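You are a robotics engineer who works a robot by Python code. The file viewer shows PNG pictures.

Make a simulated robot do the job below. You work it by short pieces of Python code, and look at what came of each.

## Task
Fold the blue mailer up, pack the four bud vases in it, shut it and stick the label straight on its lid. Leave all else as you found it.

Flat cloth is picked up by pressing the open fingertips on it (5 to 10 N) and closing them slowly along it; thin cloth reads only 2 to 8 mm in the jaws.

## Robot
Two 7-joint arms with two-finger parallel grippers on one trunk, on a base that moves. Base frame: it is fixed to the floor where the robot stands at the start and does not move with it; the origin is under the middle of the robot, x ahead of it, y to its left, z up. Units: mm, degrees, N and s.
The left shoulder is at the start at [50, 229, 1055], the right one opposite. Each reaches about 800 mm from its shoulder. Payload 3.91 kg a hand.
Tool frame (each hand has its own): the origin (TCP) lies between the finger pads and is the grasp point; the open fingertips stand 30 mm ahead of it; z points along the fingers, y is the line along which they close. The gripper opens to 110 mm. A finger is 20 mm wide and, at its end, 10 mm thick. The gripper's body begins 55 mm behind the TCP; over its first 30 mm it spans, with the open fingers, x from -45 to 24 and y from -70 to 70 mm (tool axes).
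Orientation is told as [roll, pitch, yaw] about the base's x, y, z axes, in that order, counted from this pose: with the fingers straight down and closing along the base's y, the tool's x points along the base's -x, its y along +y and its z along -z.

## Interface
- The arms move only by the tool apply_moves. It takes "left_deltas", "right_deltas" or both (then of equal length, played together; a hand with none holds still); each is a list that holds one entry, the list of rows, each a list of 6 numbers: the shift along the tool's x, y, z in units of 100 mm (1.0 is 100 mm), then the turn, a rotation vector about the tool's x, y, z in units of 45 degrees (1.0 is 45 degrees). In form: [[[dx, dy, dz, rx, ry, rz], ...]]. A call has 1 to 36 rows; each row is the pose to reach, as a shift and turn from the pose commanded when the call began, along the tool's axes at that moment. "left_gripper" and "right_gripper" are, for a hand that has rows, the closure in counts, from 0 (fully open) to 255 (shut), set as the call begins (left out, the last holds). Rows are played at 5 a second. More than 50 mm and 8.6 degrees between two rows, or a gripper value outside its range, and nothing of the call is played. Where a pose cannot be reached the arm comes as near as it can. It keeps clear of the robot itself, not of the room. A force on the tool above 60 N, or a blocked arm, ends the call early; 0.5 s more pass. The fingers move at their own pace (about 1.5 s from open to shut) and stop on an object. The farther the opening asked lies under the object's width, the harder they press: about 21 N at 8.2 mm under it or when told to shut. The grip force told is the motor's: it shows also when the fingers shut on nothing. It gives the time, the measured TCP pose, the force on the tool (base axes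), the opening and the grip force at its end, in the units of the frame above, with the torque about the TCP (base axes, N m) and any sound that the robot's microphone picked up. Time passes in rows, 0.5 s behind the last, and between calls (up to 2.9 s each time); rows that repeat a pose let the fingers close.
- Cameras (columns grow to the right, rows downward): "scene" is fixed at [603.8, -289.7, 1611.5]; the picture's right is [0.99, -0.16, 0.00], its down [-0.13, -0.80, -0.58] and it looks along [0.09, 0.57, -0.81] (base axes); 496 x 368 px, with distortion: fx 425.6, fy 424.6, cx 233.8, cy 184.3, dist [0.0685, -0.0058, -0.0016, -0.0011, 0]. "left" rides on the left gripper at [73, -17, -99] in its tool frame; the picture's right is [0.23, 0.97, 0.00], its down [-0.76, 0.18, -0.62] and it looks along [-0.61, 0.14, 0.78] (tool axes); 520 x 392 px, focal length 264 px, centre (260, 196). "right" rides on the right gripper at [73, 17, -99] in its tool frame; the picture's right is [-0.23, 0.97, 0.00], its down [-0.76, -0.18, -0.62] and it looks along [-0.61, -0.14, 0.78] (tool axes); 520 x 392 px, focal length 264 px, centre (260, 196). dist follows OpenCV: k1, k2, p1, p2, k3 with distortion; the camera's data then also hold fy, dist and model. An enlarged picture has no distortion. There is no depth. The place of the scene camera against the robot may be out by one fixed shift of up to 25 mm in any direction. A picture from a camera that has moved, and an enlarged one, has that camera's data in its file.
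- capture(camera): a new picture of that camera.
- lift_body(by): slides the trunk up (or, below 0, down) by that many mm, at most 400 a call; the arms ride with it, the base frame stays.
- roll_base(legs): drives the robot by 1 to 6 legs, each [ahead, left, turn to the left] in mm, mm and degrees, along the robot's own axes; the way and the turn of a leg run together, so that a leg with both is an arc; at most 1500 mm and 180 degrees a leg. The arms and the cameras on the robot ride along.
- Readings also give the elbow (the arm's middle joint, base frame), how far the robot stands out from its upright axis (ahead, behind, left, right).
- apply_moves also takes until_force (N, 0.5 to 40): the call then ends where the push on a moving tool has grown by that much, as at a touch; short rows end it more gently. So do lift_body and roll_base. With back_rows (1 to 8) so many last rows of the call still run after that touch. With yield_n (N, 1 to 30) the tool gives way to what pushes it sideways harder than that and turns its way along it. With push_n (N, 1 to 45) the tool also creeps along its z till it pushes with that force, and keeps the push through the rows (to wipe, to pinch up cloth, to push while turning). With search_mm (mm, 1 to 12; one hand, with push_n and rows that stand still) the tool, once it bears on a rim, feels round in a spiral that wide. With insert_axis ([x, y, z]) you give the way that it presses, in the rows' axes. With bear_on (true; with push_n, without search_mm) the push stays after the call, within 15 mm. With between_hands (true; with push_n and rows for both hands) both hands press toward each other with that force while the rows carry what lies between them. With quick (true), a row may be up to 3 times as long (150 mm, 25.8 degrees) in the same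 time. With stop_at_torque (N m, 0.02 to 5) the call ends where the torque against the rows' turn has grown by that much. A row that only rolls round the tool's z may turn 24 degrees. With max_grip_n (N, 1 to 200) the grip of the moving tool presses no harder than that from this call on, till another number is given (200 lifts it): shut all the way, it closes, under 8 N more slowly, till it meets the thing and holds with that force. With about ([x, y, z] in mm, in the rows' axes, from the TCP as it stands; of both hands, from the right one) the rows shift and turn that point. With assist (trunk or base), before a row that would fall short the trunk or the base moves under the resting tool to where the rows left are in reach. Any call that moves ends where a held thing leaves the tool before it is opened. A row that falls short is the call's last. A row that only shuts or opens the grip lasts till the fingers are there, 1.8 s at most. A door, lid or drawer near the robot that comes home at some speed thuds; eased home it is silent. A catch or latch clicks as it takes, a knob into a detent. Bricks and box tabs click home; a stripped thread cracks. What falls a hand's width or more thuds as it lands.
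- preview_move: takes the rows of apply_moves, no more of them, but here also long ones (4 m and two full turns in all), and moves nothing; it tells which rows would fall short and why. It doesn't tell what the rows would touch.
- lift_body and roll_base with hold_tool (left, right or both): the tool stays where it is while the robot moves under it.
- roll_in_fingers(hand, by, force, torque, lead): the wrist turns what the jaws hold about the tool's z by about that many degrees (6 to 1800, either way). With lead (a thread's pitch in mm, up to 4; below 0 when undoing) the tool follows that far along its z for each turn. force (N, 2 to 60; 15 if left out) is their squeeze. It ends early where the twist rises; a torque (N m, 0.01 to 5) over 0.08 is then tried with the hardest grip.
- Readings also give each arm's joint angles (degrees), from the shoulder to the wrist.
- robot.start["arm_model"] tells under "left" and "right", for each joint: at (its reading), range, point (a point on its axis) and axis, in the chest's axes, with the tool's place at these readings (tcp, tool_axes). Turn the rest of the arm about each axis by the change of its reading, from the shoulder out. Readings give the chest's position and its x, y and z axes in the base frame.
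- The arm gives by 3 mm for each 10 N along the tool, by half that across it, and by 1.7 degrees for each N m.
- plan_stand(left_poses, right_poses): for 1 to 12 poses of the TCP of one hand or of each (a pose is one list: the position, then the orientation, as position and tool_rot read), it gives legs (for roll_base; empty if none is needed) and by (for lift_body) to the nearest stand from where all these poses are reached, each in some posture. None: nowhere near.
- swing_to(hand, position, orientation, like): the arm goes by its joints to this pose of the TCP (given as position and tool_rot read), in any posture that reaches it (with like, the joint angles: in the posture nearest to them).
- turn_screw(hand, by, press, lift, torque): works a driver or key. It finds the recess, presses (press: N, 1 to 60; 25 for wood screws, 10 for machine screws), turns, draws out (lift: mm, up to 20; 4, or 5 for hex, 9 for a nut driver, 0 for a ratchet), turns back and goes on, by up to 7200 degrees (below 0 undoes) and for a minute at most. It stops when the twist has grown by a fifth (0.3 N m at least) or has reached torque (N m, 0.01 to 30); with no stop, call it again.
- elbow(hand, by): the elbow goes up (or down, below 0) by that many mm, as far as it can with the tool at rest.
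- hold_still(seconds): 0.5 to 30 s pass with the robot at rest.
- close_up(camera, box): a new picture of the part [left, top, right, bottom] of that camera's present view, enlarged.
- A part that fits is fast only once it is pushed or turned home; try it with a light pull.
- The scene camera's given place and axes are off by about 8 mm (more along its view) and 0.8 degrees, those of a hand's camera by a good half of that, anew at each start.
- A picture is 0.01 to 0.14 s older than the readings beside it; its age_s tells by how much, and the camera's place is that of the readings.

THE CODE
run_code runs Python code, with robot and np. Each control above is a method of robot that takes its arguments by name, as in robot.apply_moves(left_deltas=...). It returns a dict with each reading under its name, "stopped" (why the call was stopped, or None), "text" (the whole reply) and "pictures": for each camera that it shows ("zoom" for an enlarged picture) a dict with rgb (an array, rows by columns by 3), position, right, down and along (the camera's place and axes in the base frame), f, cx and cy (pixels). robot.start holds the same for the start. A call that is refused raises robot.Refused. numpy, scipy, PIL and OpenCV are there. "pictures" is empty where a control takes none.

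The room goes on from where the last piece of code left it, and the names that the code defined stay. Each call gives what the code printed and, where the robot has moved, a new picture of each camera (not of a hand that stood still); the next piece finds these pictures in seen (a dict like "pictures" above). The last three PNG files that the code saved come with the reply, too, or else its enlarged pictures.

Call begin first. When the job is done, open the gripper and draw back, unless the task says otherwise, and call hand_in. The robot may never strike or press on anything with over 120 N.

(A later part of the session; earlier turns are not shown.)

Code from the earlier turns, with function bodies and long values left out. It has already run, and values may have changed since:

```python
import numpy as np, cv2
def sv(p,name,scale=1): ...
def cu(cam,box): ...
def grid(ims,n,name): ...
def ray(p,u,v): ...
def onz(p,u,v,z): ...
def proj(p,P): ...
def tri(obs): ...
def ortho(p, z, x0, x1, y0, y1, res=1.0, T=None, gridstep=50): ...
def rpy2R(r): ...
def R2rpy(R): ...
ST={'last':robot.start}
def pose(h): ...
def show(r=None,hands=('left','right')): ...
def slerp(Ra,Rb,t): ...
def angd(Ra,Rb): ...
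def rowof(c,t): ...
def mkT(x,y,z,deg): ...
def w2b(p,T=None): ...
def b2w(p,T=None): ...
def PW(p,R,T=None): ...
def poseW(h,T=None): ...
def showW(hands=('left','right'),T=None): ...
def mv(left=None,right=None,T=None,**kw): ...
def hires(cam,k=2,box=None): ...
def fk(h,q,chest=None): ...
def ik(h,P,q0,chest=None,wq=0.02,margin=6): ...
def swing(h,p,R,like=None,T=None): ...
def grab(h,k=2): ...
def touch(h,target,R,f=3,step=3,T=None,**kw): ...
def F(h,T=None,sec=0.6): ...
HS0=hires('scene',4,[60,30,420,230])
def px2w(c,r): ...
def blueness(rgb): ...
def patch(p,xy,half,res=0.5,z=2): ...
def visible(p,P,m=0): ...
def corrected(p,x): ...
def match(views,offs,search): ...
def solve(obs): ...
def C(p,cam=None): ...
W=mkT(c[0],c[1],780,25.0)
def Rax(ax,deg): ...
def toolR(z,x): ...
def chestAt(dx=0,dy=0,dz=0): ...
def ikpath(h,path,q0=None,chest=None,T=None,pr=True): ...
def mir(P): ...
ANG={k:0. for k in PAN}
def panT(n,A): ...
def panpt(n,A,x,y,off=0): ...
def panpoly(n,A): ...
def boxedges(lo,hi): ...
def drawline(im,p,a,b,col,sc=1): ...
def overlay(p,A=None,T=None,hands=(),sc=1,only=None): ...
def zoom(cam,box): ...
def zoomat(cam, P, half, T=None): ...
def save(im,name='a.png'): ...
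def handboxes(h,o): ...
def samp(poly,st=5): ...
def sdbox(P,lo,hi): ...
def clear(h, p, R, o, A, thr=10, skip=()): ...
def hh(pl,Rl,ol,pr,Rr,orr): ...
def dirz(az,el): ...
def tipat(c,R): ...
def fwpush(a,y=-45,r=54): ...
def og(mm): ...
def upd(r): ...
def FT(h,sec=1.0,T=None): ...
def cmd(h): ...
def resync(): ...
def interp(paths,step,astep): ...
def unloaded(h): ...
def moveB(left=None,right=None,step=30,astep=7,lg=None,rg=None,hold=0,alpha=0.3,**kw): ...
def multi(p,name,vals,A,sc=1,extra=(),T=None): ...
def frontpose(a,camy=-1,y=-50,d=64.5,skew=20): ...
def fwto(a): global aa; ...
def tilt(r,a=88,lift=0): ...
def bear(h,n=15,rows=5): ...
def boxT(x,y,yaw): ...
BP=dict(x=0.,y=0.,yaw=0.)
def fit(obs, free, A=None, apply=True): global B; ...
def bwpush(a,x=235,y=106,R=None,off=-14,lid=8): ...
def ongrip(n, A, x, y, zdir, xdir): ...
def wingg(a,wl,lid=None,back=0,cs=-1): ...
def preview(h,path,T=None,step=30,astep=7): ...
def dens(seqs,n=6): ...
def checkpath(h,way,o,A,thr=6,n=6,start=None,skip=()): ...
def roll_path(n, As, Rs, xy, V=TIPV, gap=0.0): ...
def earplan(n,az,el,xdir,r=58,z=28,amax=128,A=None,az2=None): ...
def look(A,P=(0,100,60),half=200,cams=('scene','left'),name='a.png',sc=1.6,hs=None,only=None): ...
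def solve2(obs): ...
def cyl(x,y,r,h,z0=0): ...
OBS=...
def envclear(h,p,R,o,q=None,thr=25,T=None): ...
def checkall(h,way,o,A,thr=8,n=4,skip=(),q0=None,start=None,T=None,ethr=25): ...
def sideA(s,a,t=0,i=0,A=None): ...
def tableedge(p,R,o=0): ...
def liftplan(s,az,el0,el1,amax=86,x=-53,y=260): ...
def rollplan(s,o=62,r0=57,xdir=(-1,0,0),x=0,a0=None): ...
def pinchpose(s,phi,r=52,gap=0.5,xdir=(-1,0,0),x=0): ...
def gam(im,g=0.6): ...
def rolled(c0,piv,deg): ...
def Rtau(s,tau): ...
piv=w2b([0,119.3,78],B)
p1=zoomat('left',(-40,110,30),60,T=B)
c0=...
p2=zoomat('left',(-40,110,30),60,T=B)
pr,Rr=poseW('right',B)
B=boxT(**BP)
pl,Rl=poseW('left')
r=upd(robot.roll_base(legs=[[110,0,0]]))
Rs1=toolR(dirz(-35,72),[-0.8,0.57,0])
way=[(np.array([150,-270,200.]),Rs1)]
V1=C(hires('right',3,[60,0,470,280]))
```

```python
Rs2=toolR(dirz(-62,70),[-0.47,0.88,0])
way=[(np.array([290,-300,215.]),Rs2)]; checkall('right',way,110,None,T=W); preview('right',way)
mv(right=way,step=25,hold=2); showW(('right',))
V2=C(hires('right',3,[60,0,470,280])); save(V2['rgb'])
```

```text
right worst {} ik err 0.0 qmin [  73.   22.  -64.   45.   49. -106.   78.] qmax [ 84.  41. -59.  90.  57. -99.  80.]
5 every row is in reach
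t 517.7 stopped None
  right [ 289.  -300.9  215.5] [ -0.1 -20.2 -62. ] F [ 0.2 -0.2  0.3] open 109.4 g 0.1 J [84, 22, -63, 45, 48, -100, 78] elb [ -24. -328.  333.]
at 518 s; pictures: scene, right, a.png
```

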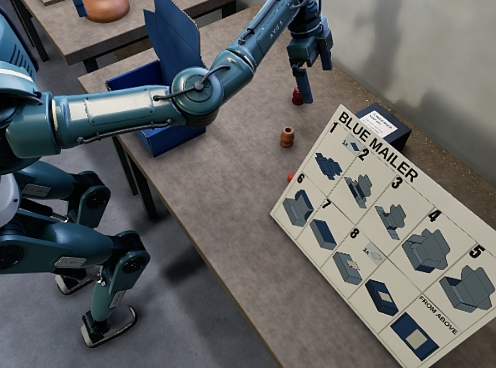

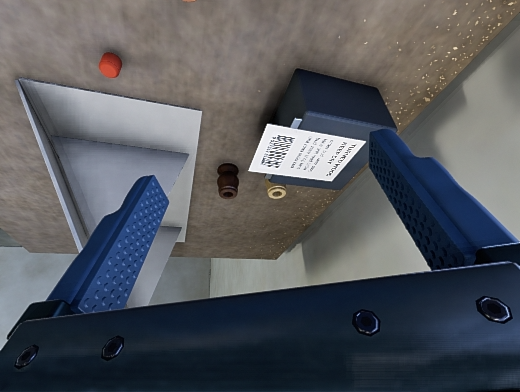

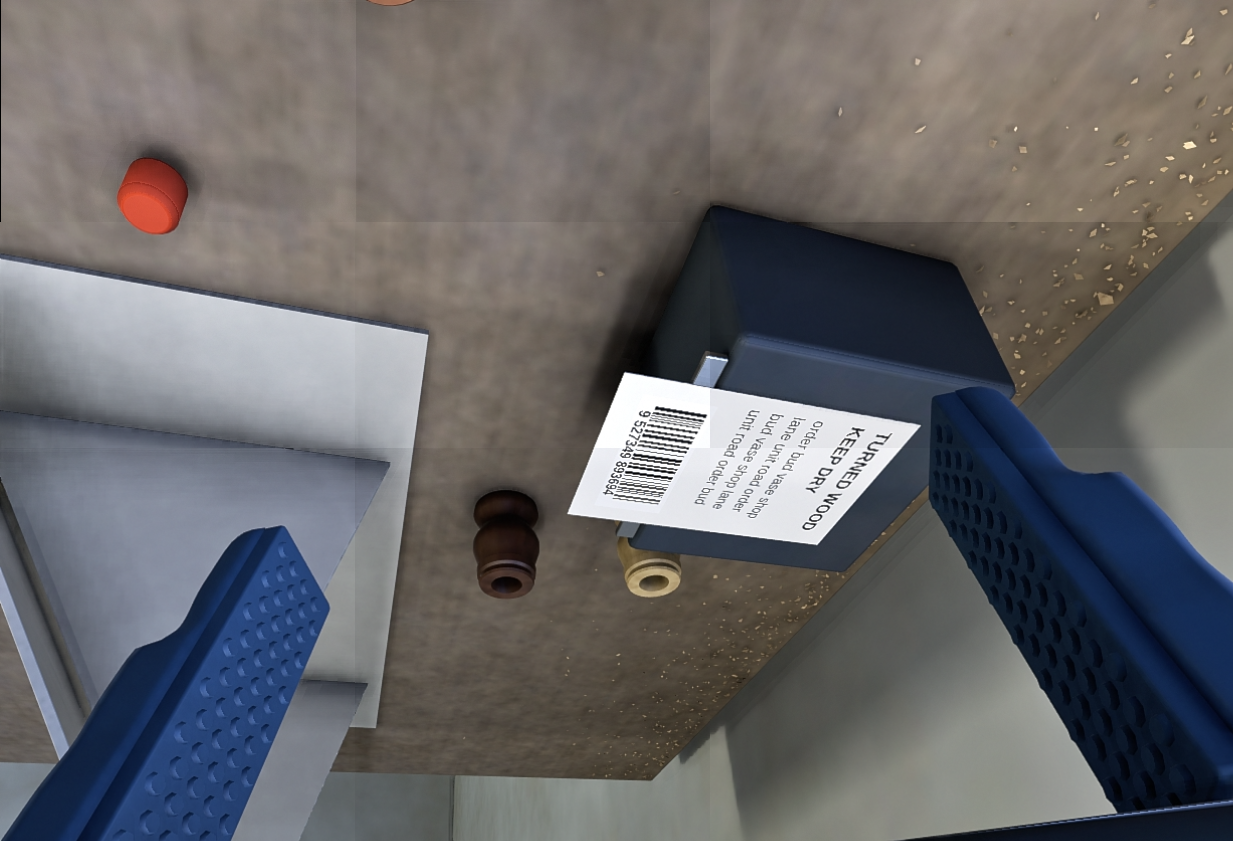

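```python
pts={'dark top':((480,696),(506,585)),'yellow top':((593,716),(653,582)),'label FL':((721,608),(624,373)),'label FR':((605,676),(568,514)),'label BL':((859,681),(920,425)),'label BR':((747,730),(817,545)),
 'disp FL bottom':((772,491),(712,206)),'disp FL top':((781,613),(742,337)),'disp BL top':((917,673),(1016,392)),'disp BR top':((746,747),(846,571)),'disp BL bottom':((881,563),(957,265)),'stand corner':((526,497),(428,333)),'rib end':((416,569),(389,463)),'knob top':((412,372),(150,208)),'bar L':((779,617),(716,357))}
P3={}
for n,(a,b) in pts.items():
    X,e=tri([(V1,*a),(V2,*b)]); P3[n]=b2w(X); print(n,b2w(X).round(1),e)
hs=C(HS0)
for n,uv,sxy in (('orange',(751,342),None),('red',(1197,343),None)):
    print(n,[b2w(onz(V1,*uv,780+z)).round(1) for z in (46,48,50)])
print('wall foot',b2w(onz(V2,654,779,780)).round(0),b2w(onz(V2,1232,188,780)).round(0))
save(ortho(hs,48,200.,420.,-340.,-140.,0.3,T=W,gridstep=20))
```

```text
dark top [ 319.1 -546.    49.9] [0.3, 0.3]
yellow top [ 394.5 -531.9   48.4] [0.2, 0.2]
label FL [ 327.7 -373.9   76.3] [0.1, 0.1]
label FR [ 327.2 -449.5   76.7] [0.4, 0.4]
label BL [ 440.2 -374.8   77.3] [0.7, 0.7]
label BR [ 440.  -450.5   76.8] [0.2, 0.2]
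disp FL bottom [ 361.9 -354.4    2.4] [0.4, 0.4]
disp FL top [ 365.8 -364.4   65.8] [3.8, 3.8]
disp BL top [ 469.4 -356.3   72.3] [0.0, 0.0]
disp BR top [ 469.9 -474.5   71.5] [0.3, 0.3]
disp BL bottom [ 473.3 -357.9   -3.6] [0.1, 0.1]
stand corner [ 267.2 -434.4    1.9] [0.4, 0.4]
rib end [ 255.9 -518.     2.5] [0.3, 0.3]
knob top [ 175.5 -386.5   21.6] [0.4, 0.4]
bar L [ 355.  -362.2   76.1] [0.7, 0.7]
orange [array([ 247.4, -285.6,   46. ]), array([ 245.9, -284.8,   48. ]), array([ 244.4, -284. ,   50. ])]
red [array([ 373.5, -183.3,   46. ]), array([ 370.8, -183.4,   48. ]), array([ 368.1, -183.6,   50. ])]
wall foot [ 549. -967.    0.] [ 555. -303.    0.]
at 518 s; pictures: a.png
```

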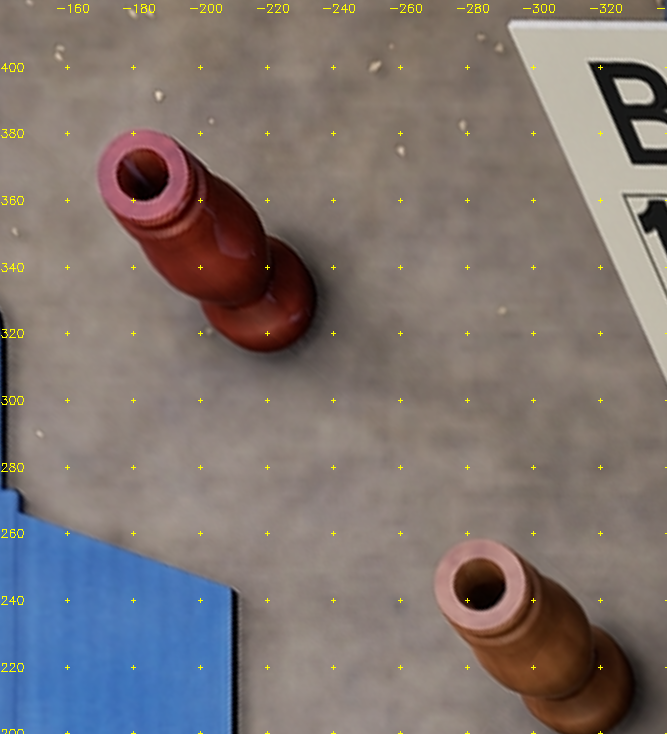

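```python
VAS={'orange':(244.5,-284),'red':(368,-183.3),'dark':(319,-546),'yellow':(394.5,-532)}
def boxpts(lo,hi,st=8):
    g=np.stack(np.meshgrid(*[np.linspace(lo[i],hi[i],max(2,int((hi[i]-lo[i])/st)+1)) for i in range(3)]),-1).reshape(-1,3); return g[(np.abs(g-lo)<.01).any(1)|(np.abs(g-hi)<.01).any(1)]
for n,(x,y) in VAS.items(): OBS[n]=cyl(x,y,17,49)
OBS['disp']=boxpts(np.array([361,-475,0.]),np.array([473,-355,74.])); OBS['label']=boxpts(np.array([327.5,-450,76.]),np.array([440,-374,77.]),5)
OBS['rib']=np.array([[76+147*t+(180-147*t-0)*u*(1-t)*1.0+0,-518,3+262*t] for t in np.linspace(0,1,20) for u in np.linspace(0,1,10)]+[[256-33*t,-518,2+263*t] for t in np.linspace(0,1,30)])
OBS['plate']=boxpts(np.array([76,-800,0.]),np.array([267,-434,3.]),15); OBS['wall']=np.array([[552,y,z] for y in range(-800,200,20) for z in range(0,500,20)])
mv(right=[(np.array([100,-300,230.]),toolR(dirz(0,85),[-1,0,0])),(np.array([-150,-470,120.]),toolR([-0.1,0.1,-1],[0,-1,0]))],step=30,hold=2); showW(('right',))
p=C(hires('right',1)); p2=zoom('scene',[0,110,260,304])
save(np.hstack([overlay(p,sc=1.5),overlay(p2,sc=1.6)[:588]]))
```

```text
t 522.9 stopped None
  right [-151.1 -470.1  120.3] [ 5.5 -5.9 89.4] F [ 0.3  0.3 -0.6] open 109.4 g 0.0 J [51, 116, -74, 123, 100, -70, -83] elb [-406. -519.  433.]
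at 523 s; pictures: scene, right, a.png
```

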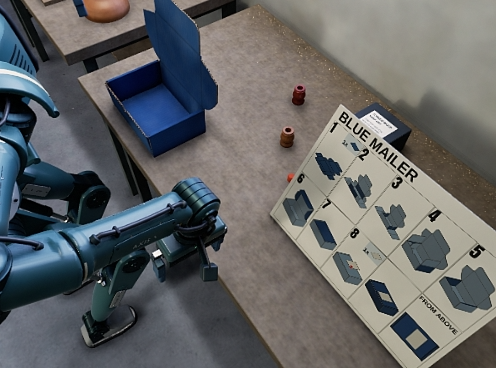

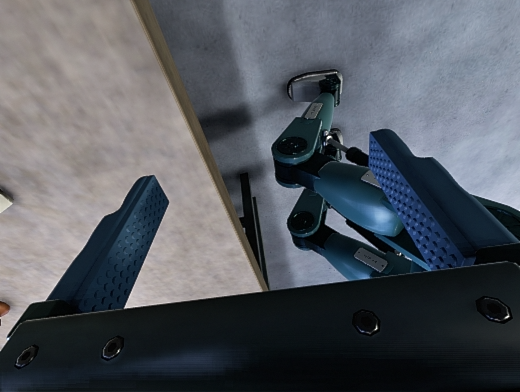

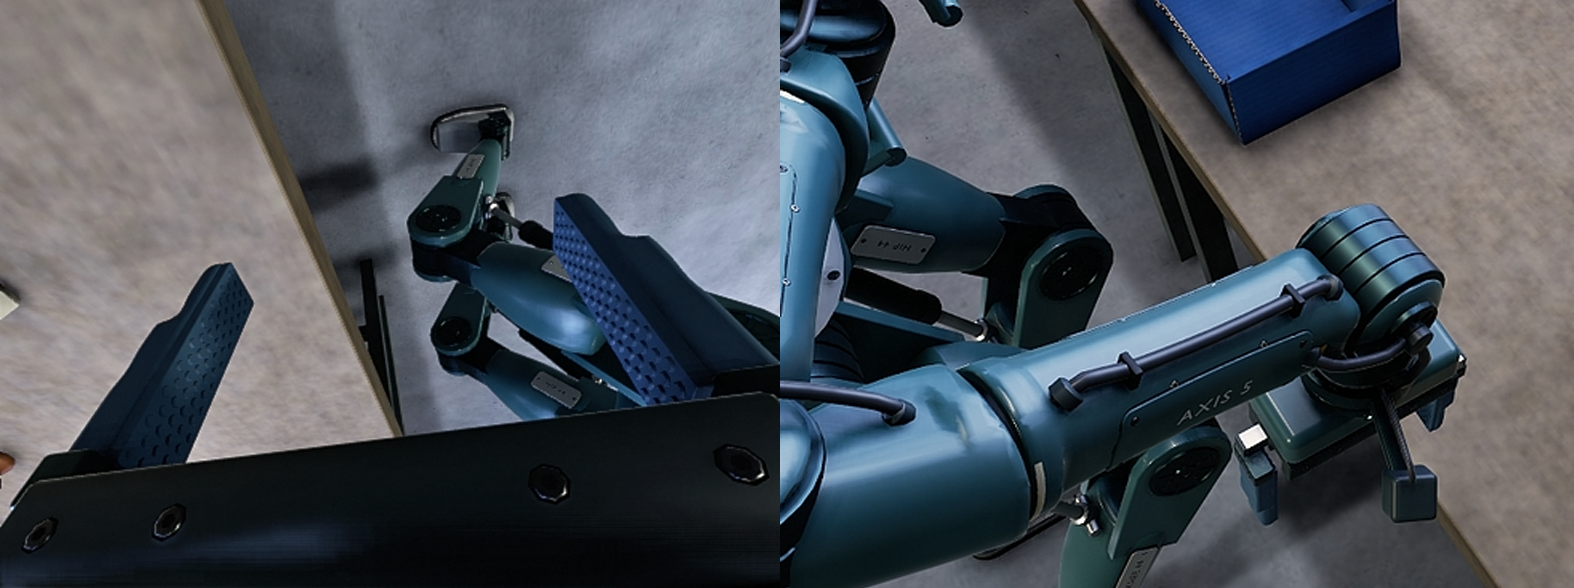

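```python
for n,a,b in (('R knee',(437,218),(406,468)),('L knee',(451,333),(288,272))):
    X,e=tri([(p,a[0]/1.5,a[1]/1.5),(p2,b[0]/1.6,b[1]/1.6)]); print(n,b2w(X).round(0),e)
print('chest',b2w(ST['last']['chest position']).round(0))
def chestW(x,y,z,hd): return w2b([x,y,z]), W[:3,:3]@Rax('z',hd)
def vgrasp(xy,az,tilt,zc=45.5,beyond=21,camup=True):
    d=dirz(az,90-tilt); h=np.array([np.cos(np.radians(az)),np.sin(np.radians(az)),0])
    R=toolR(d,h if camup else -h); return np.array([xy[0],xy[1],zc])-beyond*d,R
def armclear(h,q,chest,thr=40):
    pts=b2w(fk(h,q,chest)[2]); res={}
    for n,P in OBS.items():
        for nm,a,b,rad in (('fore',pts[3],pts[5],48),('upper',pts[1],pts[3],60)):
            t=np.clip((P-a)@(b-a)/((b-a)@(b-a)),0,1); d=np.linalg.norm(P-a-t[:,None]*(b-a),axis=1).min()-rad
            if d<thr: res[nm+':'+n]=round(float(d),1)
    return res
for st in ((-300,-400,370,-20),(-300,-450,370,-25)):
    ch=chestW(*st); print(st)
    for n,az,tilt in (('orange',0,0),('red',0,0),('dark',-70,25),('dark',-60,32),('yellow',-65,25),('yellow',-65,32)):
        pp,R=vgrasp(VAS[n],az,tilt,camup=tilt>0)
        q,e=ik('left',PW(pp,R),[70,20,-70,50,70,-60,-90 if tilt>0 else 50],ch)
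        ec={k:v for k,v in envclear('left',pp,R,45,T=W,thr=30).items() if not k.endswith(n)}
        print('  ',n,az,tilt,q.round(0),round(e),b2w(fk('left',q,ch)[2][3]).round(0),armclear('left',q,ch),ec)
```

```text
R knee [-219. -184. -339.] [1.3, 1.3]
L knee [-212.  104. -341.] [4.5, 4.5]
chest [-370.   -0.  356.]
(-300, -400, 370, -20)
   orange 0 0 [ 66.  54. -77.  95.  75. -84.  60.] 0 [ 77. -37. 293.] {} {}
   red 0 0 [ 69.  49. -73.  57.  78. -83.  27.] 0 [ 94. -65. 296.] {} {}
   dark -70 25 [  93.   19. -123.   73.   90.  -34. -166.] 39 [ 135. -224.  376.] {'fore:sheet': -35.1, 'fore:rib': 9.3} {'wrist:sheet': 2.4, 'tip-:yellow': 26.3, 'fin-:yellow': 24.8, 'block:label': 25.4, 'fin+:rib': 26.9, 'body:rib': -6.5, 'block:rib': 29.7, 'wrist:rib': 19.4}
   dark -60 32 [  89.   22. -117.   71.   90.  -32. -166.] 4 [ 136. -208.  355.] {'fore:sheet': -14.9, 'fore:rib': 26.5} {'wrist:sheet': -9.3, 'tip-:yellow': 25.1, 'fin-:yellow': 27.7, 'body:disp': 26.0, 'body:label': 22.0, 'block:label': 25.4, 'fin+:rib': 18.8, 'body:rib': -14.7, 'block:rib': 18.9, 'wrist:rib': 8.3}
   yellow -65 25 [  90.   18. -122.   62.   90.  -33. -166.] 62 [ 134. -232.  362.] {'fore:sheet': -5.7, 'fore:rib': 37.7} {'tip+:dark': 26.3, 'fin+:dark': 21.2, 'fin-:disp': 16.7, 'block:disp': 22.3, 'body:label': 27.5, 'block:label': 19.4}
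   yellow -65 32 [  91.   19. -125.   64.   90.  -24. -166.] 53 [ 135. -221.  362.] {'fore:sheet': 8.4} {'tip+:dark': 26.0, 'fin+:dark': 20.7, 'fin-:disp': 11.9, 'body:disp': 23.2, 'block:disp': 13.0, 'body:label': 20.3, 'block:label': 10.0}
(-300, -450, 370, -25)
   orange 0 0 [ 62.  70. -76. 101.  78. -79.  56.] 0 [ 63. -52. 316.] {} {}
   red 0 0 [ 64.  62. -71.  62.  82. -81.  23.] 0 [ 88. -85. 306.] {} {}
   dark -70 25 [  99.   32. -131.   84.   90.  -29. -166.] 31 [ 150. -239.  400.] {'fore:sheet': -32.6, 'fore:rib': 9.9} {'wrist:sheet': 2.4, 'tip-:yellow': 26.3, 'fin-:yellow': 24.8, 'block:label': 25.4, 'fin+:rib': 26.9, 'body:rib': -6.5, 'block:rib': 29.7, 'wrist:rib': 19.4}
   dark -60 32 [  85.   40. -109.   83.   80.  -36. -166.] 0 [ 145. -199.  341.] {'fore:sheet': -9.4, 'fore:rib': 29.1} {'wrist:sheet': -9.3, 'tip-:yellow': 25.1, 'fin-:yellow': 27.7, 'body:disp': 26.0, 'body:label': 22.0, 'block:label': 25.4, 'fin+:rib': 18.8, 'body:rib': -14.7, 'block:rib': 18.9, 'wrist:rib': 8.3}
   yellow -65 25 [  95.   31. -128.   73.   90.  -30. -166.] 53 [ 152. -247.  383.] {'fore:sheet': -1.1} {'tip+:dark': 26.3, 'fin+:dark': 21.2, 'fin-:disp': 16.7, 'block:disp': 22.3, 'body:label': 27.5, 'block:label': 19.4}
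   yellow -65 32 [  96.   33. -132.   74.   90.  -20. -166.] 46 [ 151. -237.  385.] {'fore:sheet': 9.9} {'tip+:dark': 26.0, 'fin+:dark': 20.7, 'fin-:disp': 11.9, 'body:disp': 23.2, 'block:disp': 13.0, 'body:label': 20.3, 'block:label': 10.0}
at 523 s; pictures: none, as the robot has not moved
```

```python
for st in ((-300,-430,350,-25),):
    ch=chestW(*st); print(st)
    for n,az,tilt in (('dark',-90,42),('dark',-100,42),('dark',-100,35),('dark',-110,38),('yellow',-70,30),('yellow',-80,30),('yellow',-90,30),('yellow',-80,34)):
        pp,R=vgrasp(VAS[n],az,tilt)
        q,e=ik('left',PW(pp,R),[70,30,-70,60,-100,50,0],ch)
        ec={k:v for k,v in envclear('left',pp,R,42,T=W,thr=22).items() if not k.endswith(n)}
        print('  ',n,az,tilt,q.round(0),round(e),b2w(fk('left',q,ch)[2][3]).round(0),armclear('left',q,ch,70),ec)
im=overlay(V1,sc=1)
for P in (OBS['rib'][::2],OBS['sheet'][OBS['sheet'][:,1]==-435]):
    for u in proj(V1,w2b(P)): cv2.circle(im,(int(u[0]),int(u[1])),2,(255,0,0),-1)
save(im[300:,:700])
```

```text
(-300, -430, 350, -25)
   dark -90 42 [ 59.  37. -64.  69. -85.  56. -48.] 0 [ 120. -181.  226.] {'fore:sheet': 59.4} {'body:disp': 12.1, 'block:disp': 10.0, 'block:label': 5.3, 'body:rib': 9.5}
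   dark -100 42 [ 60.  33. -60.  60. -81.  65. -63.] 0 [ 123. -204.  224.] {'fore:sheet': 68.0} {'fin-:yellow': 20.7, 'body:disp': 14.7, 'block:disp': -0.8, 'block:label': 5.3}
   dark -100 35 [ 64.  32. -66.  61. -85.  67. -57.] 0 [ 130. -212.  239.] {'fore:sheet': 50.4} {'fin-:yellow': 20.9, 'block:disp': 9.6, 'block:label': 15.6, 'body:rib': 15.2}
   dark -110 38 [ 64.  28. -61.  51. -81.  74. -74.] 0 [ 131. -235.  236.] {'fore:sheet': 58.5} {'fin-:yellow': 19.1, 'block:disp': 4.6, 'block:label': 9.0}
   yellow -70 30 [ 69.  30. -71.  53. -95.  58. -28.] 0 [ 138. -230.  258.] {'fore:sheet': 49.2} {'fin-:disp': 15.2, 'block:disp': 15.7, 'block:label': 12.7}
   yellow -80 30 [ 70.  27. -68.  46. -91.  63. -45.] 0 [ 139. -246.  257.] {'fore:sheet': 53.8} {'fin-:disp': 19.2, 'block:disp': 15.7, 'block:label': 12.7}
   yellow -90 30 [ 71.  22. -65.  34. -88.  69. -61.] 0 [ 139. -272.  262.] {'fore:sheet': 50.0} {'block:disp': 16.1, 'block:label': 13.5}
   yellow -80 34 [ 67.  29. -66.  48. -89.  61. -46.] 0 [ 136. -234.  250.] {'fore:sheet': 64.0} {'fin-:disp': 15.7, 'body:disp': 21.1, 'block:disp': 10.2, 'body:label': 20.9, 'block:label': 7.2}
at 523 s; pictures: a.png
```

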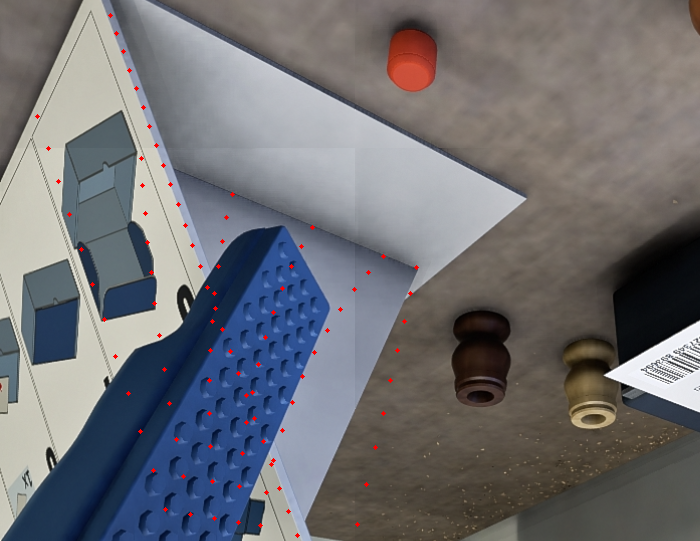

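```python
OBS['rib']=np.array([[ (256-70*t)*(1-u)+(76+147*t*0.75)*u,-518,2+200*t] for t in np.linspace(0,1,20) for u in np.linspace(0,1,10)])
st=(-300,-400,350,-22); ch=chestW(*st)
PL={'orange':(22,34),'red':(22,-34),'dark':(-20,34),'yellow':(-20,-34)}
GR={'orange':(-10,25),'red':(-10,25),'dark':(-95,33),'yellow':(-75,28)}
for n in PL:
    az,tilt=GR[n]; pp,R=vgrasp(VAS[n],az,tilt); q,e=ik('left',PW(pp,R),[70,30,-70,60,-100,50,0],ch)
    ec={k:v for k,v in envclear('left',pp,R,42,T=W,thr=22).items() if not k.endswith(n)}
    print(n,q.round(0),round(e),b2w(fk('left',q,ch)[2][3]).round(0),armclear('left',q,ch,60),ec)
    for az2 in (0,):
        pp,R=vgrasp(PL[n],az2,tilt,zc=45.5+2.5)
        for dz in (0,100):
            q,e=ik('left',PW(pp+[0,0,dz],R,B),[50,80,-70,120,-100,70,50],ch); print('    place',q.round(0),round(e),b2w(fk('left',q,ch)[2][3]).round(0),clear('left',pp+[0,0,dz],R,42,ANG,thr=15))
```

```text
orange [  55.   67.  -72.  118. -131.   72.   67.] 0 [ 45.   8. 277.] {} {}
    place [  58.  136. -109.  133. -124.   23.   38.] 0 [-253.   73.  455.] {}
    place [ 84. 141. -90. 135. -97.  65.  18.] 35 [-299.   74.  375.] {}
red [  62.   69.  -73.   89. -115.   59.   37.] 0 [ 46.  12. 294.] {} {}
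    place [  58.  130. -108.  138. -134.   27.   53.] 24 [-223.   85.  442.] {}
    place [ 84. 141. -90. 138. -91.  63.  18.] 45 [-300.   74.  373.] {}
dark [ 67.  23. -69.  55. -89.  65. -51.] 0 [ 124. -212.  244.] {'fore:sheet': 40.0} {'block:disp': 12.2, 'block:label': 18.7}
    place [  56.  141. -118.  135. -158.   10.   65.] 15 [-271.   61.  471.] {}
    place [-58. 141. -90. 138. -80. -92.  21.] 22 [ 91. -84. 471.] {}
yellow [ 73.  14. -70.  33. -94.  63. -41.] 0 [ 126. -262.  267.] {'fore:sheet': 38.1} {'fin-:disp': 19.1, 'block:disp': 18.4, 'block:label': 15.4}
    place [  56.  136. -119.  138. -158.   13.   67.] 40 [-251.   72.  461.] {}
    place [ 84. 141. -90. 138. -90.  67.  18.] 80 [-300.   74.  373.] {}
at 523 s; pictures: none, as the robot has not moved
```

```python
mv(right=[(np.array([-120,-350,200.]),rpy2R([0,0,30]))],left=[(np.array([-90,300,230.]),poseW('left')[1])],step=30)
r=upd(robot.roll_base(legs=[[60,0,0]])); resync(); print(b2w(r['chest position']))
def vgrasp(xy,az,tilt,zc=45.5,beyond=21,camup=True):
    d=dirz(az,90-tilt); h=np.array([np.cos(np.radians(az)),np.sin(np.radians(az)),0])
    R=toolR(d,h if camup else -h); return np.array([xy[0],xy[1],zc])-beyond*d,R
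pp,R=vgrasp(VAS['orange'],0,22,zc=27,beyond=15,camup=False)
way=[(pp-80*R[:,2]+[-20,0,10],R),(pp+[-62,0,18],R)]; checkall('right',way,110,ANG,T=W)
mv(right=way,step=20,hold=2); showW(('right',))
p=zoomat('right',(244.5,-284,25),45,T=W); im=overlay(p,sc=2)
for z in range(0,52,5):
    for s_ in (-1,1):
        a=proj(p,w2b([[244.5,-284+s_*10,z],[244.5,-284+s_*20,z]]))*2
        for r_ in (10,15,20): u=proj(p,w2b([244.5,-284+s_*r_,z]))*2; cv2.circle(im,(int(u[0]),int(u[1])),2,(0,255,0),-1)
    cv2.putText(im,str(z),(int(a[1][0])+8,int(a[1][1])+4),0,0.45,(0,255,0),1)
save(im)
```

```text
[-3.10115471e+02  2.23952650e-01  3.59000000e+02]
right worst {} ik err 0.0 qmin [ 48.  58. -60. 108.  52. -87.  23.] qmax [ 55.  90. -51. 136.  89. -74.  47.]
t 530.3 stopped None
  right [ 176.2 -283.6   58.6] [  0.1 -21.9  -0.2] F [-0.9 -1.  -0.1] open 109.4 g 0.0 J [45, 58, -57, 108, 51, -75, 46] elb [-121. -480.  236.]
at 530 s; pictures: scene, right, left, a.png
```

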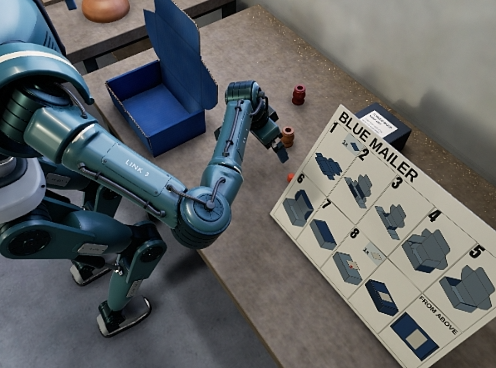

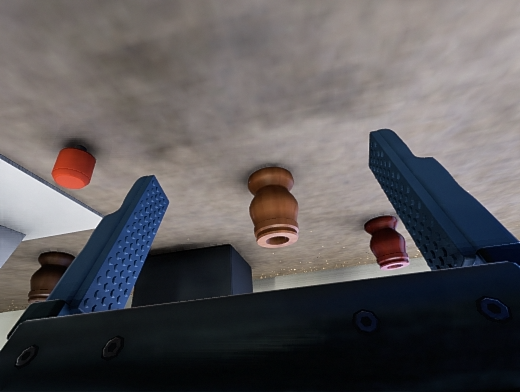

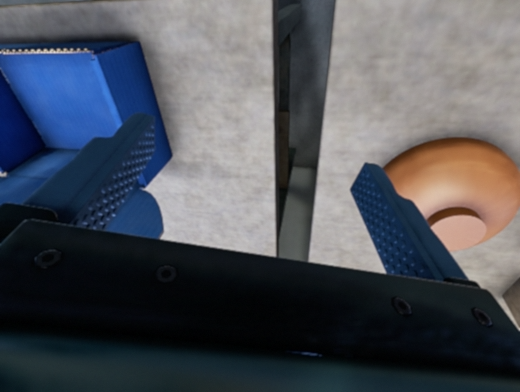

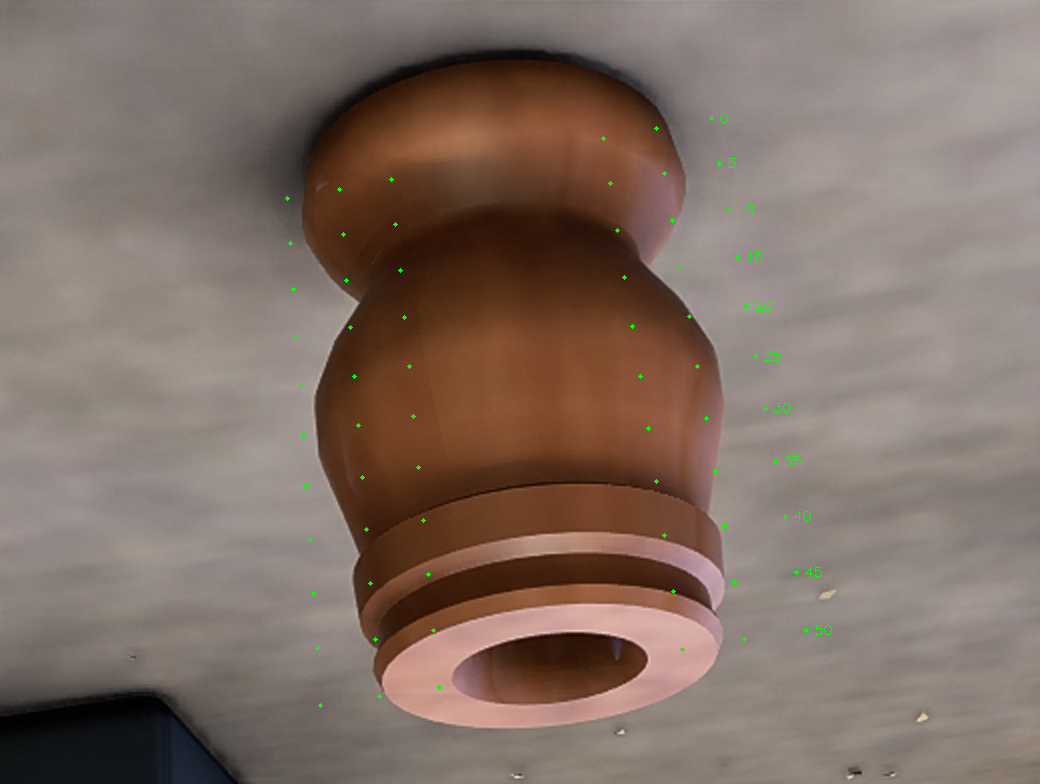

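```python
VAS['orange']=(244.5,-285.0)
pp,R=vgrasp(VAS['orange'],0,18,zc=42.5,beyond=24,camup=False)
mv(right=[(pp+[-55,0,35],R),(pp+[0,0,35],R)],rg=og(50),step=15,hold=2)
r=mv(right=[(pp,R)],step=7,hold=2,until_force=4); showW(('right',))
r=mv(right=[(pp,R)],rg=255,max_grip_n=10,hold=7); showW(('right',))
r=mv(right=[(pp+[0,0,40],R)],step=8,hold=2); showW(('right',)); print(FT('right'))
p=zoomat('right',(244.5,-285,65),60,T=W); p2=zoomat('scene',(244.5,-285,65),90,T=W); save(np.hstack([overlay(p,sc=1.5)[:550],overlay(p2,sc=1.5)[:550]]))
```

```text
t 534.4 stopped None
  right [ 237.9 -285.4   65.6] [ -0.2 -18.    0.2] F [0.8 0.7 0.3] open 50.5 g 0.1 J [54, 48, -59, 91, 56, -79, 37] elb [ -73. -446.  238.]
t 536.1 stopped None
  right [ 237.9 -285.4   65.5] [ -0.3 -18.    0.2] F [-0.6 -0.2  0.3] open 31.0 g 10.3 J [54, 48, -59, 91, 56, -79, 37] elb [ -73. -446.  238.]
t 537.6 stopped None
  right [ 237.  -283.5  105.2] [ -0.2 -18.    0.2] F [0.6 0.6 0.6] open 31.0 g 9.4 J [57, 49, -57, 94, 58, -84, 37] elb [ -71. -449.  246.]
(array([ 0.05,  0.09, -0.36]), array([0.004, 0.009, 0.04 ]))
at 539 s; pictures: scene, right, a.png
```

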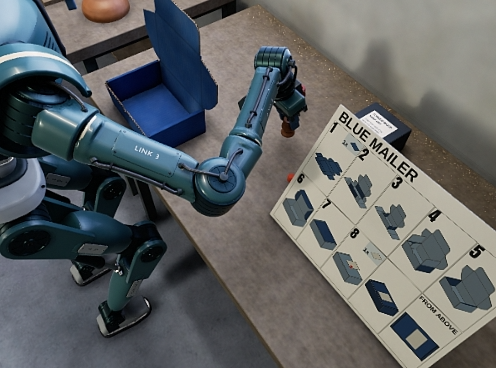

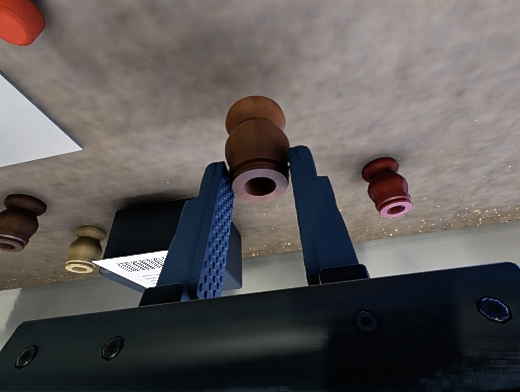

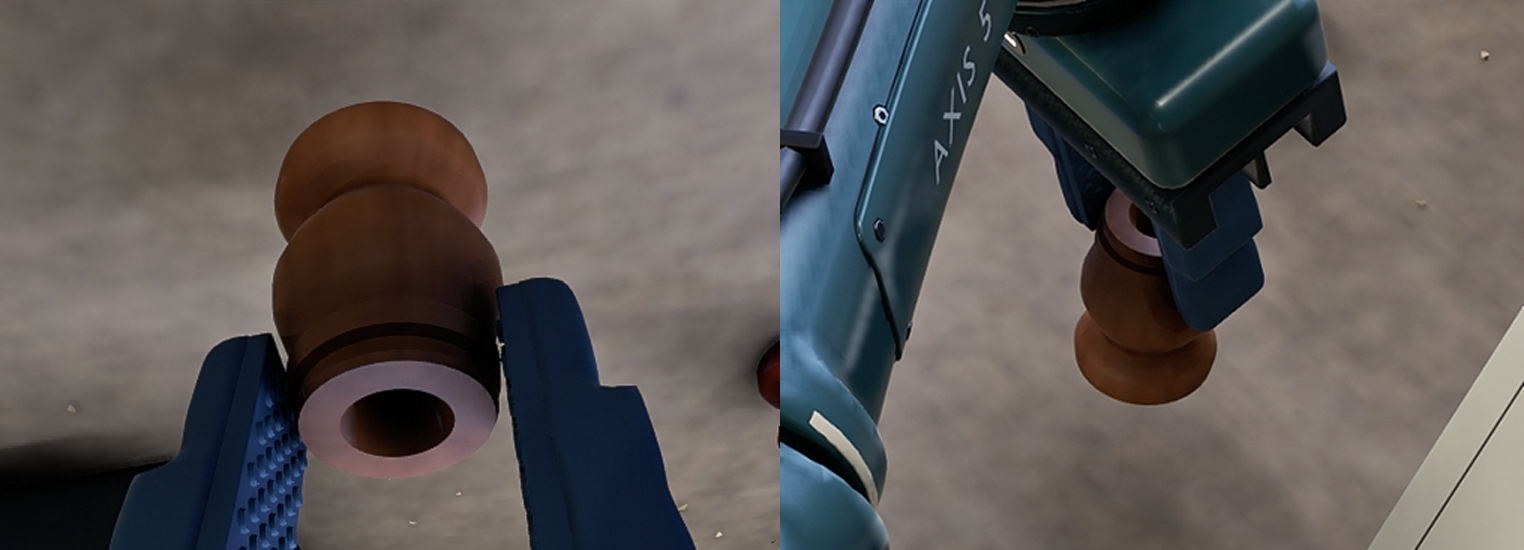

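```python
del OBS['orange']
def vpose(xy,az,tilt,z,camup,T=None):
    # pose in W for a vase at xy (frame T) with its foot at height z
    pp,R=vgrasp(xy,az,tilt,zc=42.5+z,beyond=24,camup=camup)
    if T is None: return pp,R
    Pb,Rb=PW(pp,R,T); return b2w(Pb),W[:3,:3].T@Rb
way=[vpose((200,-300),10,18,105,False),vpose((50,-290),60,18,105,False),vpose((10,-200),90,18,105,False),vpose((0,-22),90,18,105,False,B)]
checkall('right',way,31,ANG,T=W,thr=15); preview('right',way)
mv(right=way,step=22,astep=6,hold=2); showW(('right',),T=B)
ps=look(ANG,(0,0,40),200,cams=('scene','left'),only=['floor','fw','bw','sl','sr','il','ir','lid','wl','wr','tuck'])
```

```text
right worst {} ik err 0.0 qmin [ 50.  33. -64.  97.  61. -93. -29.] qmax [ 63.  85. -50. 135.  93. -75.  35.]
22 every row is in reach
t 544.3 stopped None
  right [ -0.3 -30.9 170.6] [ -0.1 -18.   89.9] F [ 0.5  0.2 -0.4] open 31.0 g 10.0 J [62, 32, -62, 128, 78, -95, -2] elb [ -30. -368.  239.]
at 544 s; pictures: scene, right, a.png
```

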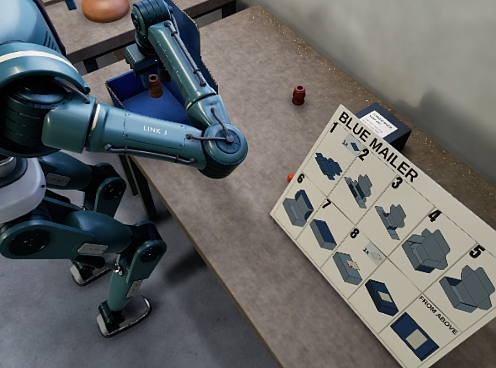

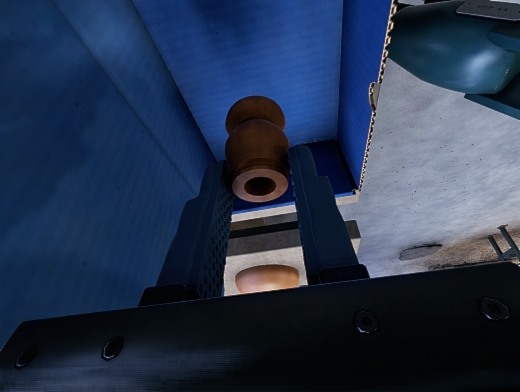

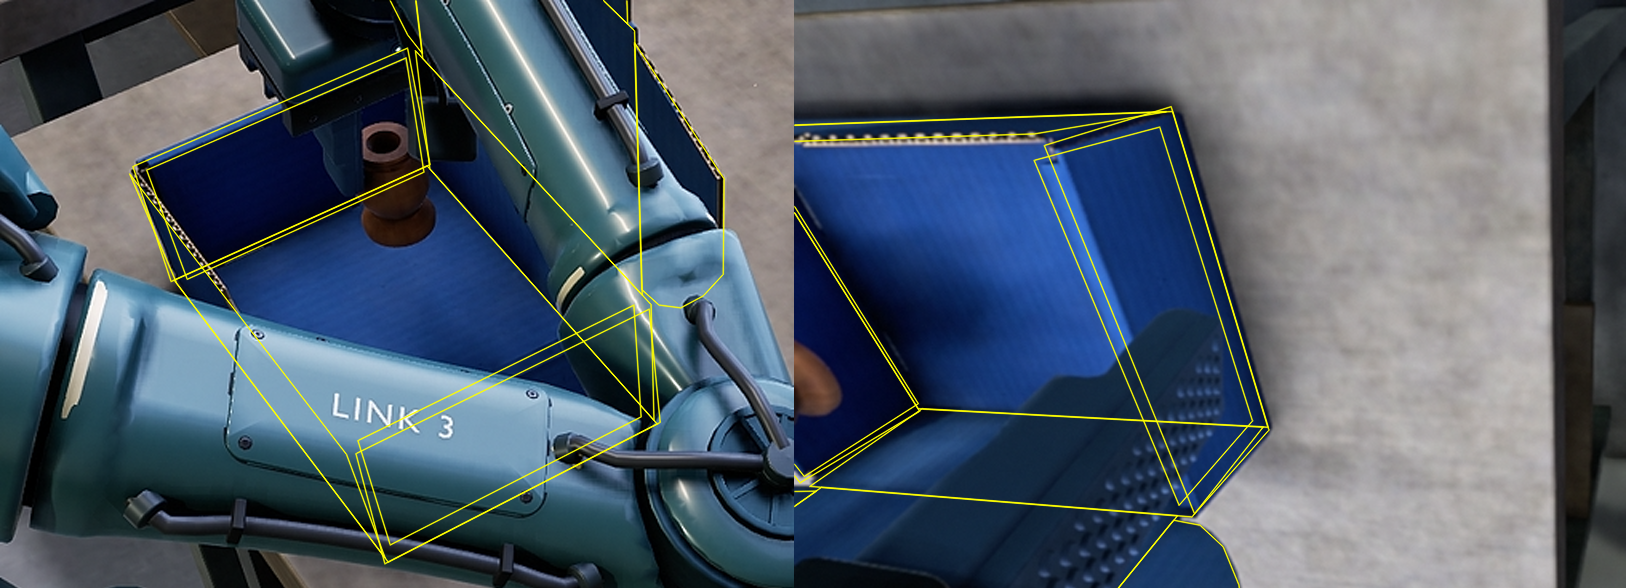

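```python
def place(h,xy,az,tilt,camup):
    g='lg' if h=='left' else 'rg'
    mv(**{h:[vpose(xy,az,tilt,14,camup,B)]},step=14,hold=1)
    r=mv(**{h:[vpose(xy,az,tilt,-1.5,camup,B)]},step=1.5,until_force=2.5); showW((h,),T=B)
    print('foot z',round(poseW(h,B)[0][2]-vpose(xy,az,tilt,0,camup,B)[0][2],1))
    pp,R=poseW(h)
    mv(**{h:[(pp,R)],g:og(46)},hold=4,max_grip_n=200)
    mv(**{h:[(pp+[0,0,25],R)]},step=8); mv(**{h:[(pp+[-5,0,75],R)]},step=18,hold=1)
place('right',(1,-22),90,18,False)
ps=look(None,(0,-20,30),160,cams=('left','right'))
```

```text
!! stopped in row 10 (right hand): the force on the tool changed by as much as was asked; the commanded pose now lies on the row's line, as far along as the tool got
t 548.7 stopped stopped in row 10 (right hand): the force on the tool changed by as much as was asked; the commanded pose now lies on the row's line, as far along as the tool got
  right [  1.  -28.5  68.2] [ -0.1 -18.   89.9] F [0.6 0.1 0.2] open 31.0 g 9.4 J [51, 35, -71, 123, 63, -84, -9] elb [ -65. -376.  195.]
foot z 2.9
at 553 s; pictures: scene, right, a.png
```

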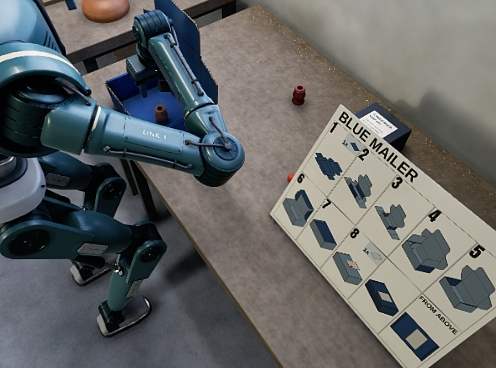

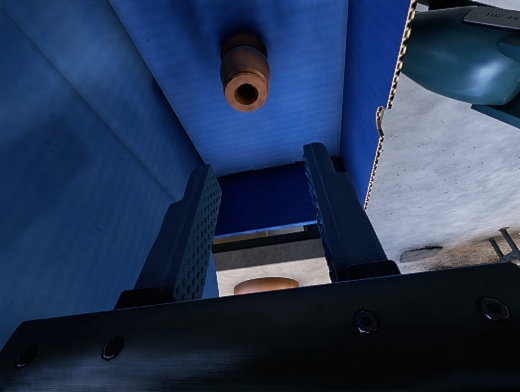

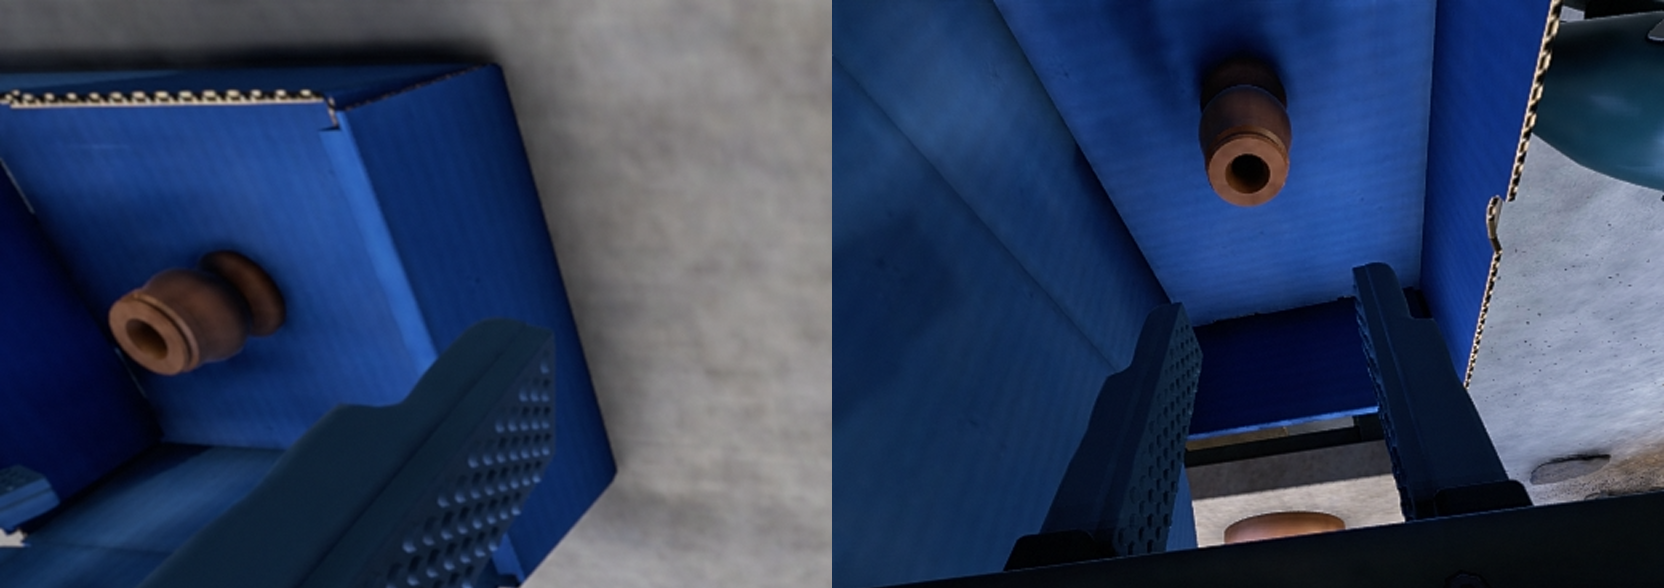

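```python
print(VAS); print(OBS.keys()); print(BP)
showW(['left','right'])
```

```text
{'orange': (244.5, -285.0), 'red': (368, -183.3), 'dark': (319, -546), 'yellow': (394.5, -532)}
dict_keys(['sheet', 'knob', 'red', 'ntable', 'bowl', 'dark', 'yellow', 'disp', 'label', 'rib', 'plate', 'wall'])
{'x': np.float64(16.912306662805534), 'y': np.float64(-12.550024503255807), 'yaw': np.float64(-0.07042661409975878)}
t 552.7 stopped None
  left [-31.  300.  231.1] [-11.1  -3.2 -16.4] F [0.9 0.3 0. ] open 109.5 g 0.1 J [61, 91, -47, 137, 108, -91, 31] elb [-246.  541.  368.]
  right [ 13.5 -40.2 143.9] [ -0.1 -18.   89.8] F [ 0.1  0.4 -0.1] open 46.1 g 0.1 J [58, 33, -65, 128, 73, -92, -4] elb [ -22. -381.  225.]
at 553 s; pictures: none, as the robot has not moved
```

```python
ps=[robot.capture(camera=c)['pictures'][c] for c in ('scene','right','left')]
from PIL import Image
Image.fromarray(ps[0]['rgb']).resize((992,736),Image.LANCZOS).save('s.png')
Image.fromarray(np.hstack([ps[1]['rgb'],ps[2]['rgb']])).save('h.png')
```

```text
at 553 s; pictures: s.png, h.png
```

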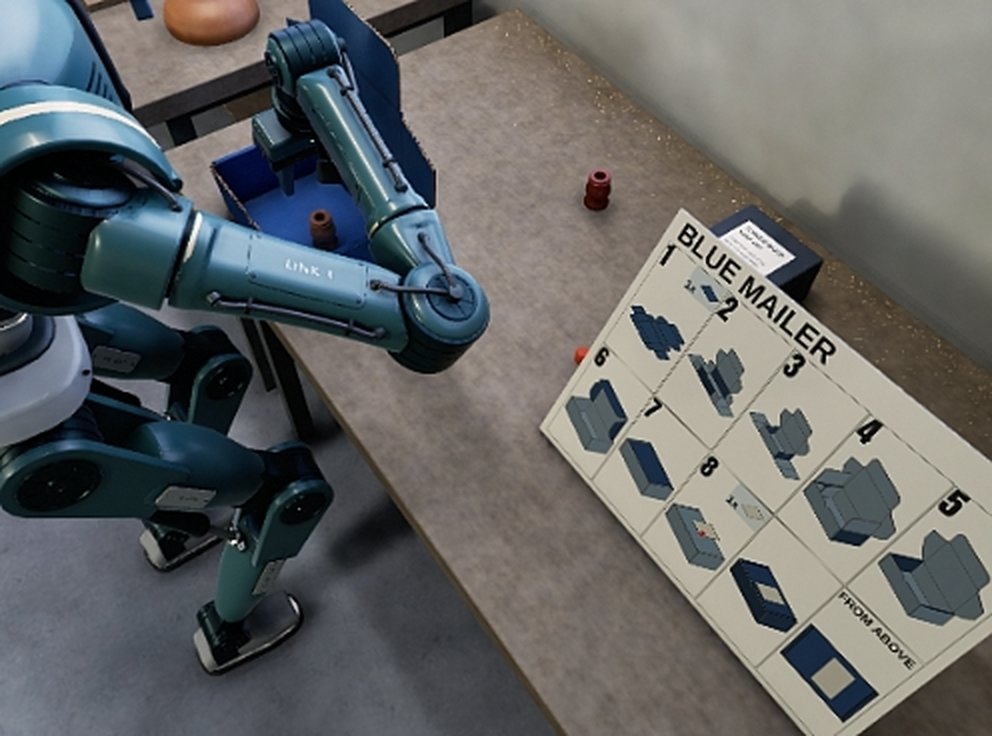

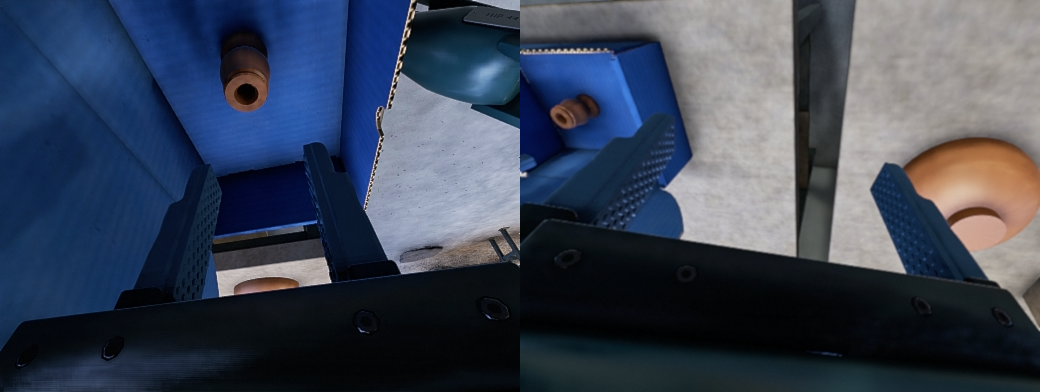

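```python
print(ANG)
red=VAS['red']
way=[vpose((10,-200),80,18,105,False),vpose((50,-290),50,18,105,False),vpose((200,-290),15,18,105,False),vpose((320,-215),5,19,90,False),vpose(red,5,20,70,False),vpose(red,5,20,0,False)]
sv=OBS.pop('red')
checkall('right',way,46,ANG,thr=25,T=W)
ikpath('right',way)
OBS['red']=sv
```

```text
{'floor': 0.0, 'fw': np.float64(86.17970036530171), 'bw': np.float64(86.57895931911715), 'lid': 0, 'tuck': 0.0, 'ebl': 91, 'efl': 90, 'wl': 0, 'sl': 90, 'tl': 90, 'il': 90, 'ebr': 90, 'efr': 90, 'wr': 0.0, 'sr': 90, 'tr': 90, 'ir': 90}
right worst {'body:lid': 22.4, 'body:tuck': 23.8, 'body:wr': 23.4} ik err 0.0 qmin [ 49.  19. -63.  51.  54. -92. -18.] qmax [ 73.  86. -49. 137.  90. -72.  30.]
   [   9 -207  170] [ 55  71 -54 137  90 -82 -18] err 0.0 elb [-158. -517.  303.] wr [  -1. -265.  351.]
   [  45 -296  170] [ 53  86 -54 131  90 -73  -6] err 0.0 elb [-220. -536.  345.] wr [   8. -341.  351.]
   [ 193 -292  170] [ 64  59 -59 105  72 -86  26] err 0.0 elb [ -98. -486.  293.] wr [ 136. -307.  351.]
   [ 312 -216  155] [ 73  33 -65  74  62 -84  31] err 0.0 elb [   1. -381.  286.] wr [ 251. -221.  335.]
   [ 360 -184  135] [ 75  22 -66  56  60 -78  26] err 0.0 elb [  27. -324.  288.] wr [ 295. -190.  314.]
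   [ 360 -184   65] [ 69  20 -68  51  57 -70  24] err 0.0 elb [  22. -314.  259.] wr [ 295. -190.  244.]
at 553 s; pictures: none, as the robot has not moved
```

```python
mv(right=way[:5],step=35,astep=8,hold=2); showW(('right',))
p1=zoomat('right',[red[0],red[1],35],70); save(p1['rgb'],'a.png')
for z in (0,42.5,49): print(z,proj(p1,w2b([red[0],red[1],z])).round(1))
im=np.ascontiguousarray(p1['rgb']).copy()
def circ(im,p,c,r,z,col=(0,255,0),T=None):
    P=[w2b([c[0]+r*np.cos(a),c[1]+r*np.sin(a),z],T) for a in np.linspace(0,2*np.pi,40)]
    uv=np.array([proj(p,q) for q in P]); cv2.polylines(im,[np.round(uv*16).astype(np.int32)],True,col,1,cv2.LINE_AA,4)
circ(im,p1,red,15,44); circ(im,p1,red,17.5,0); circ(im,p1,red,12.5,49,(255,255,0))
save(np.hstack([p1['rgb'],im]),'a.png')
```

```text
t 557.6 stopped None
  right [ 362.1 -182.1  134.9] [  0.3 -19.8   5.2] F [ 0.8 -0.5  0. ] open 46.1 g 0.2 J [71, 19, -58, 55, 53, -81, 23] elb [  25. -313.  275.]
0 [255.9 125.4]
42.5 [262.8 214.4]
49 [264.  230.2]
at 558 s; pictures: scene, right, a.png
```

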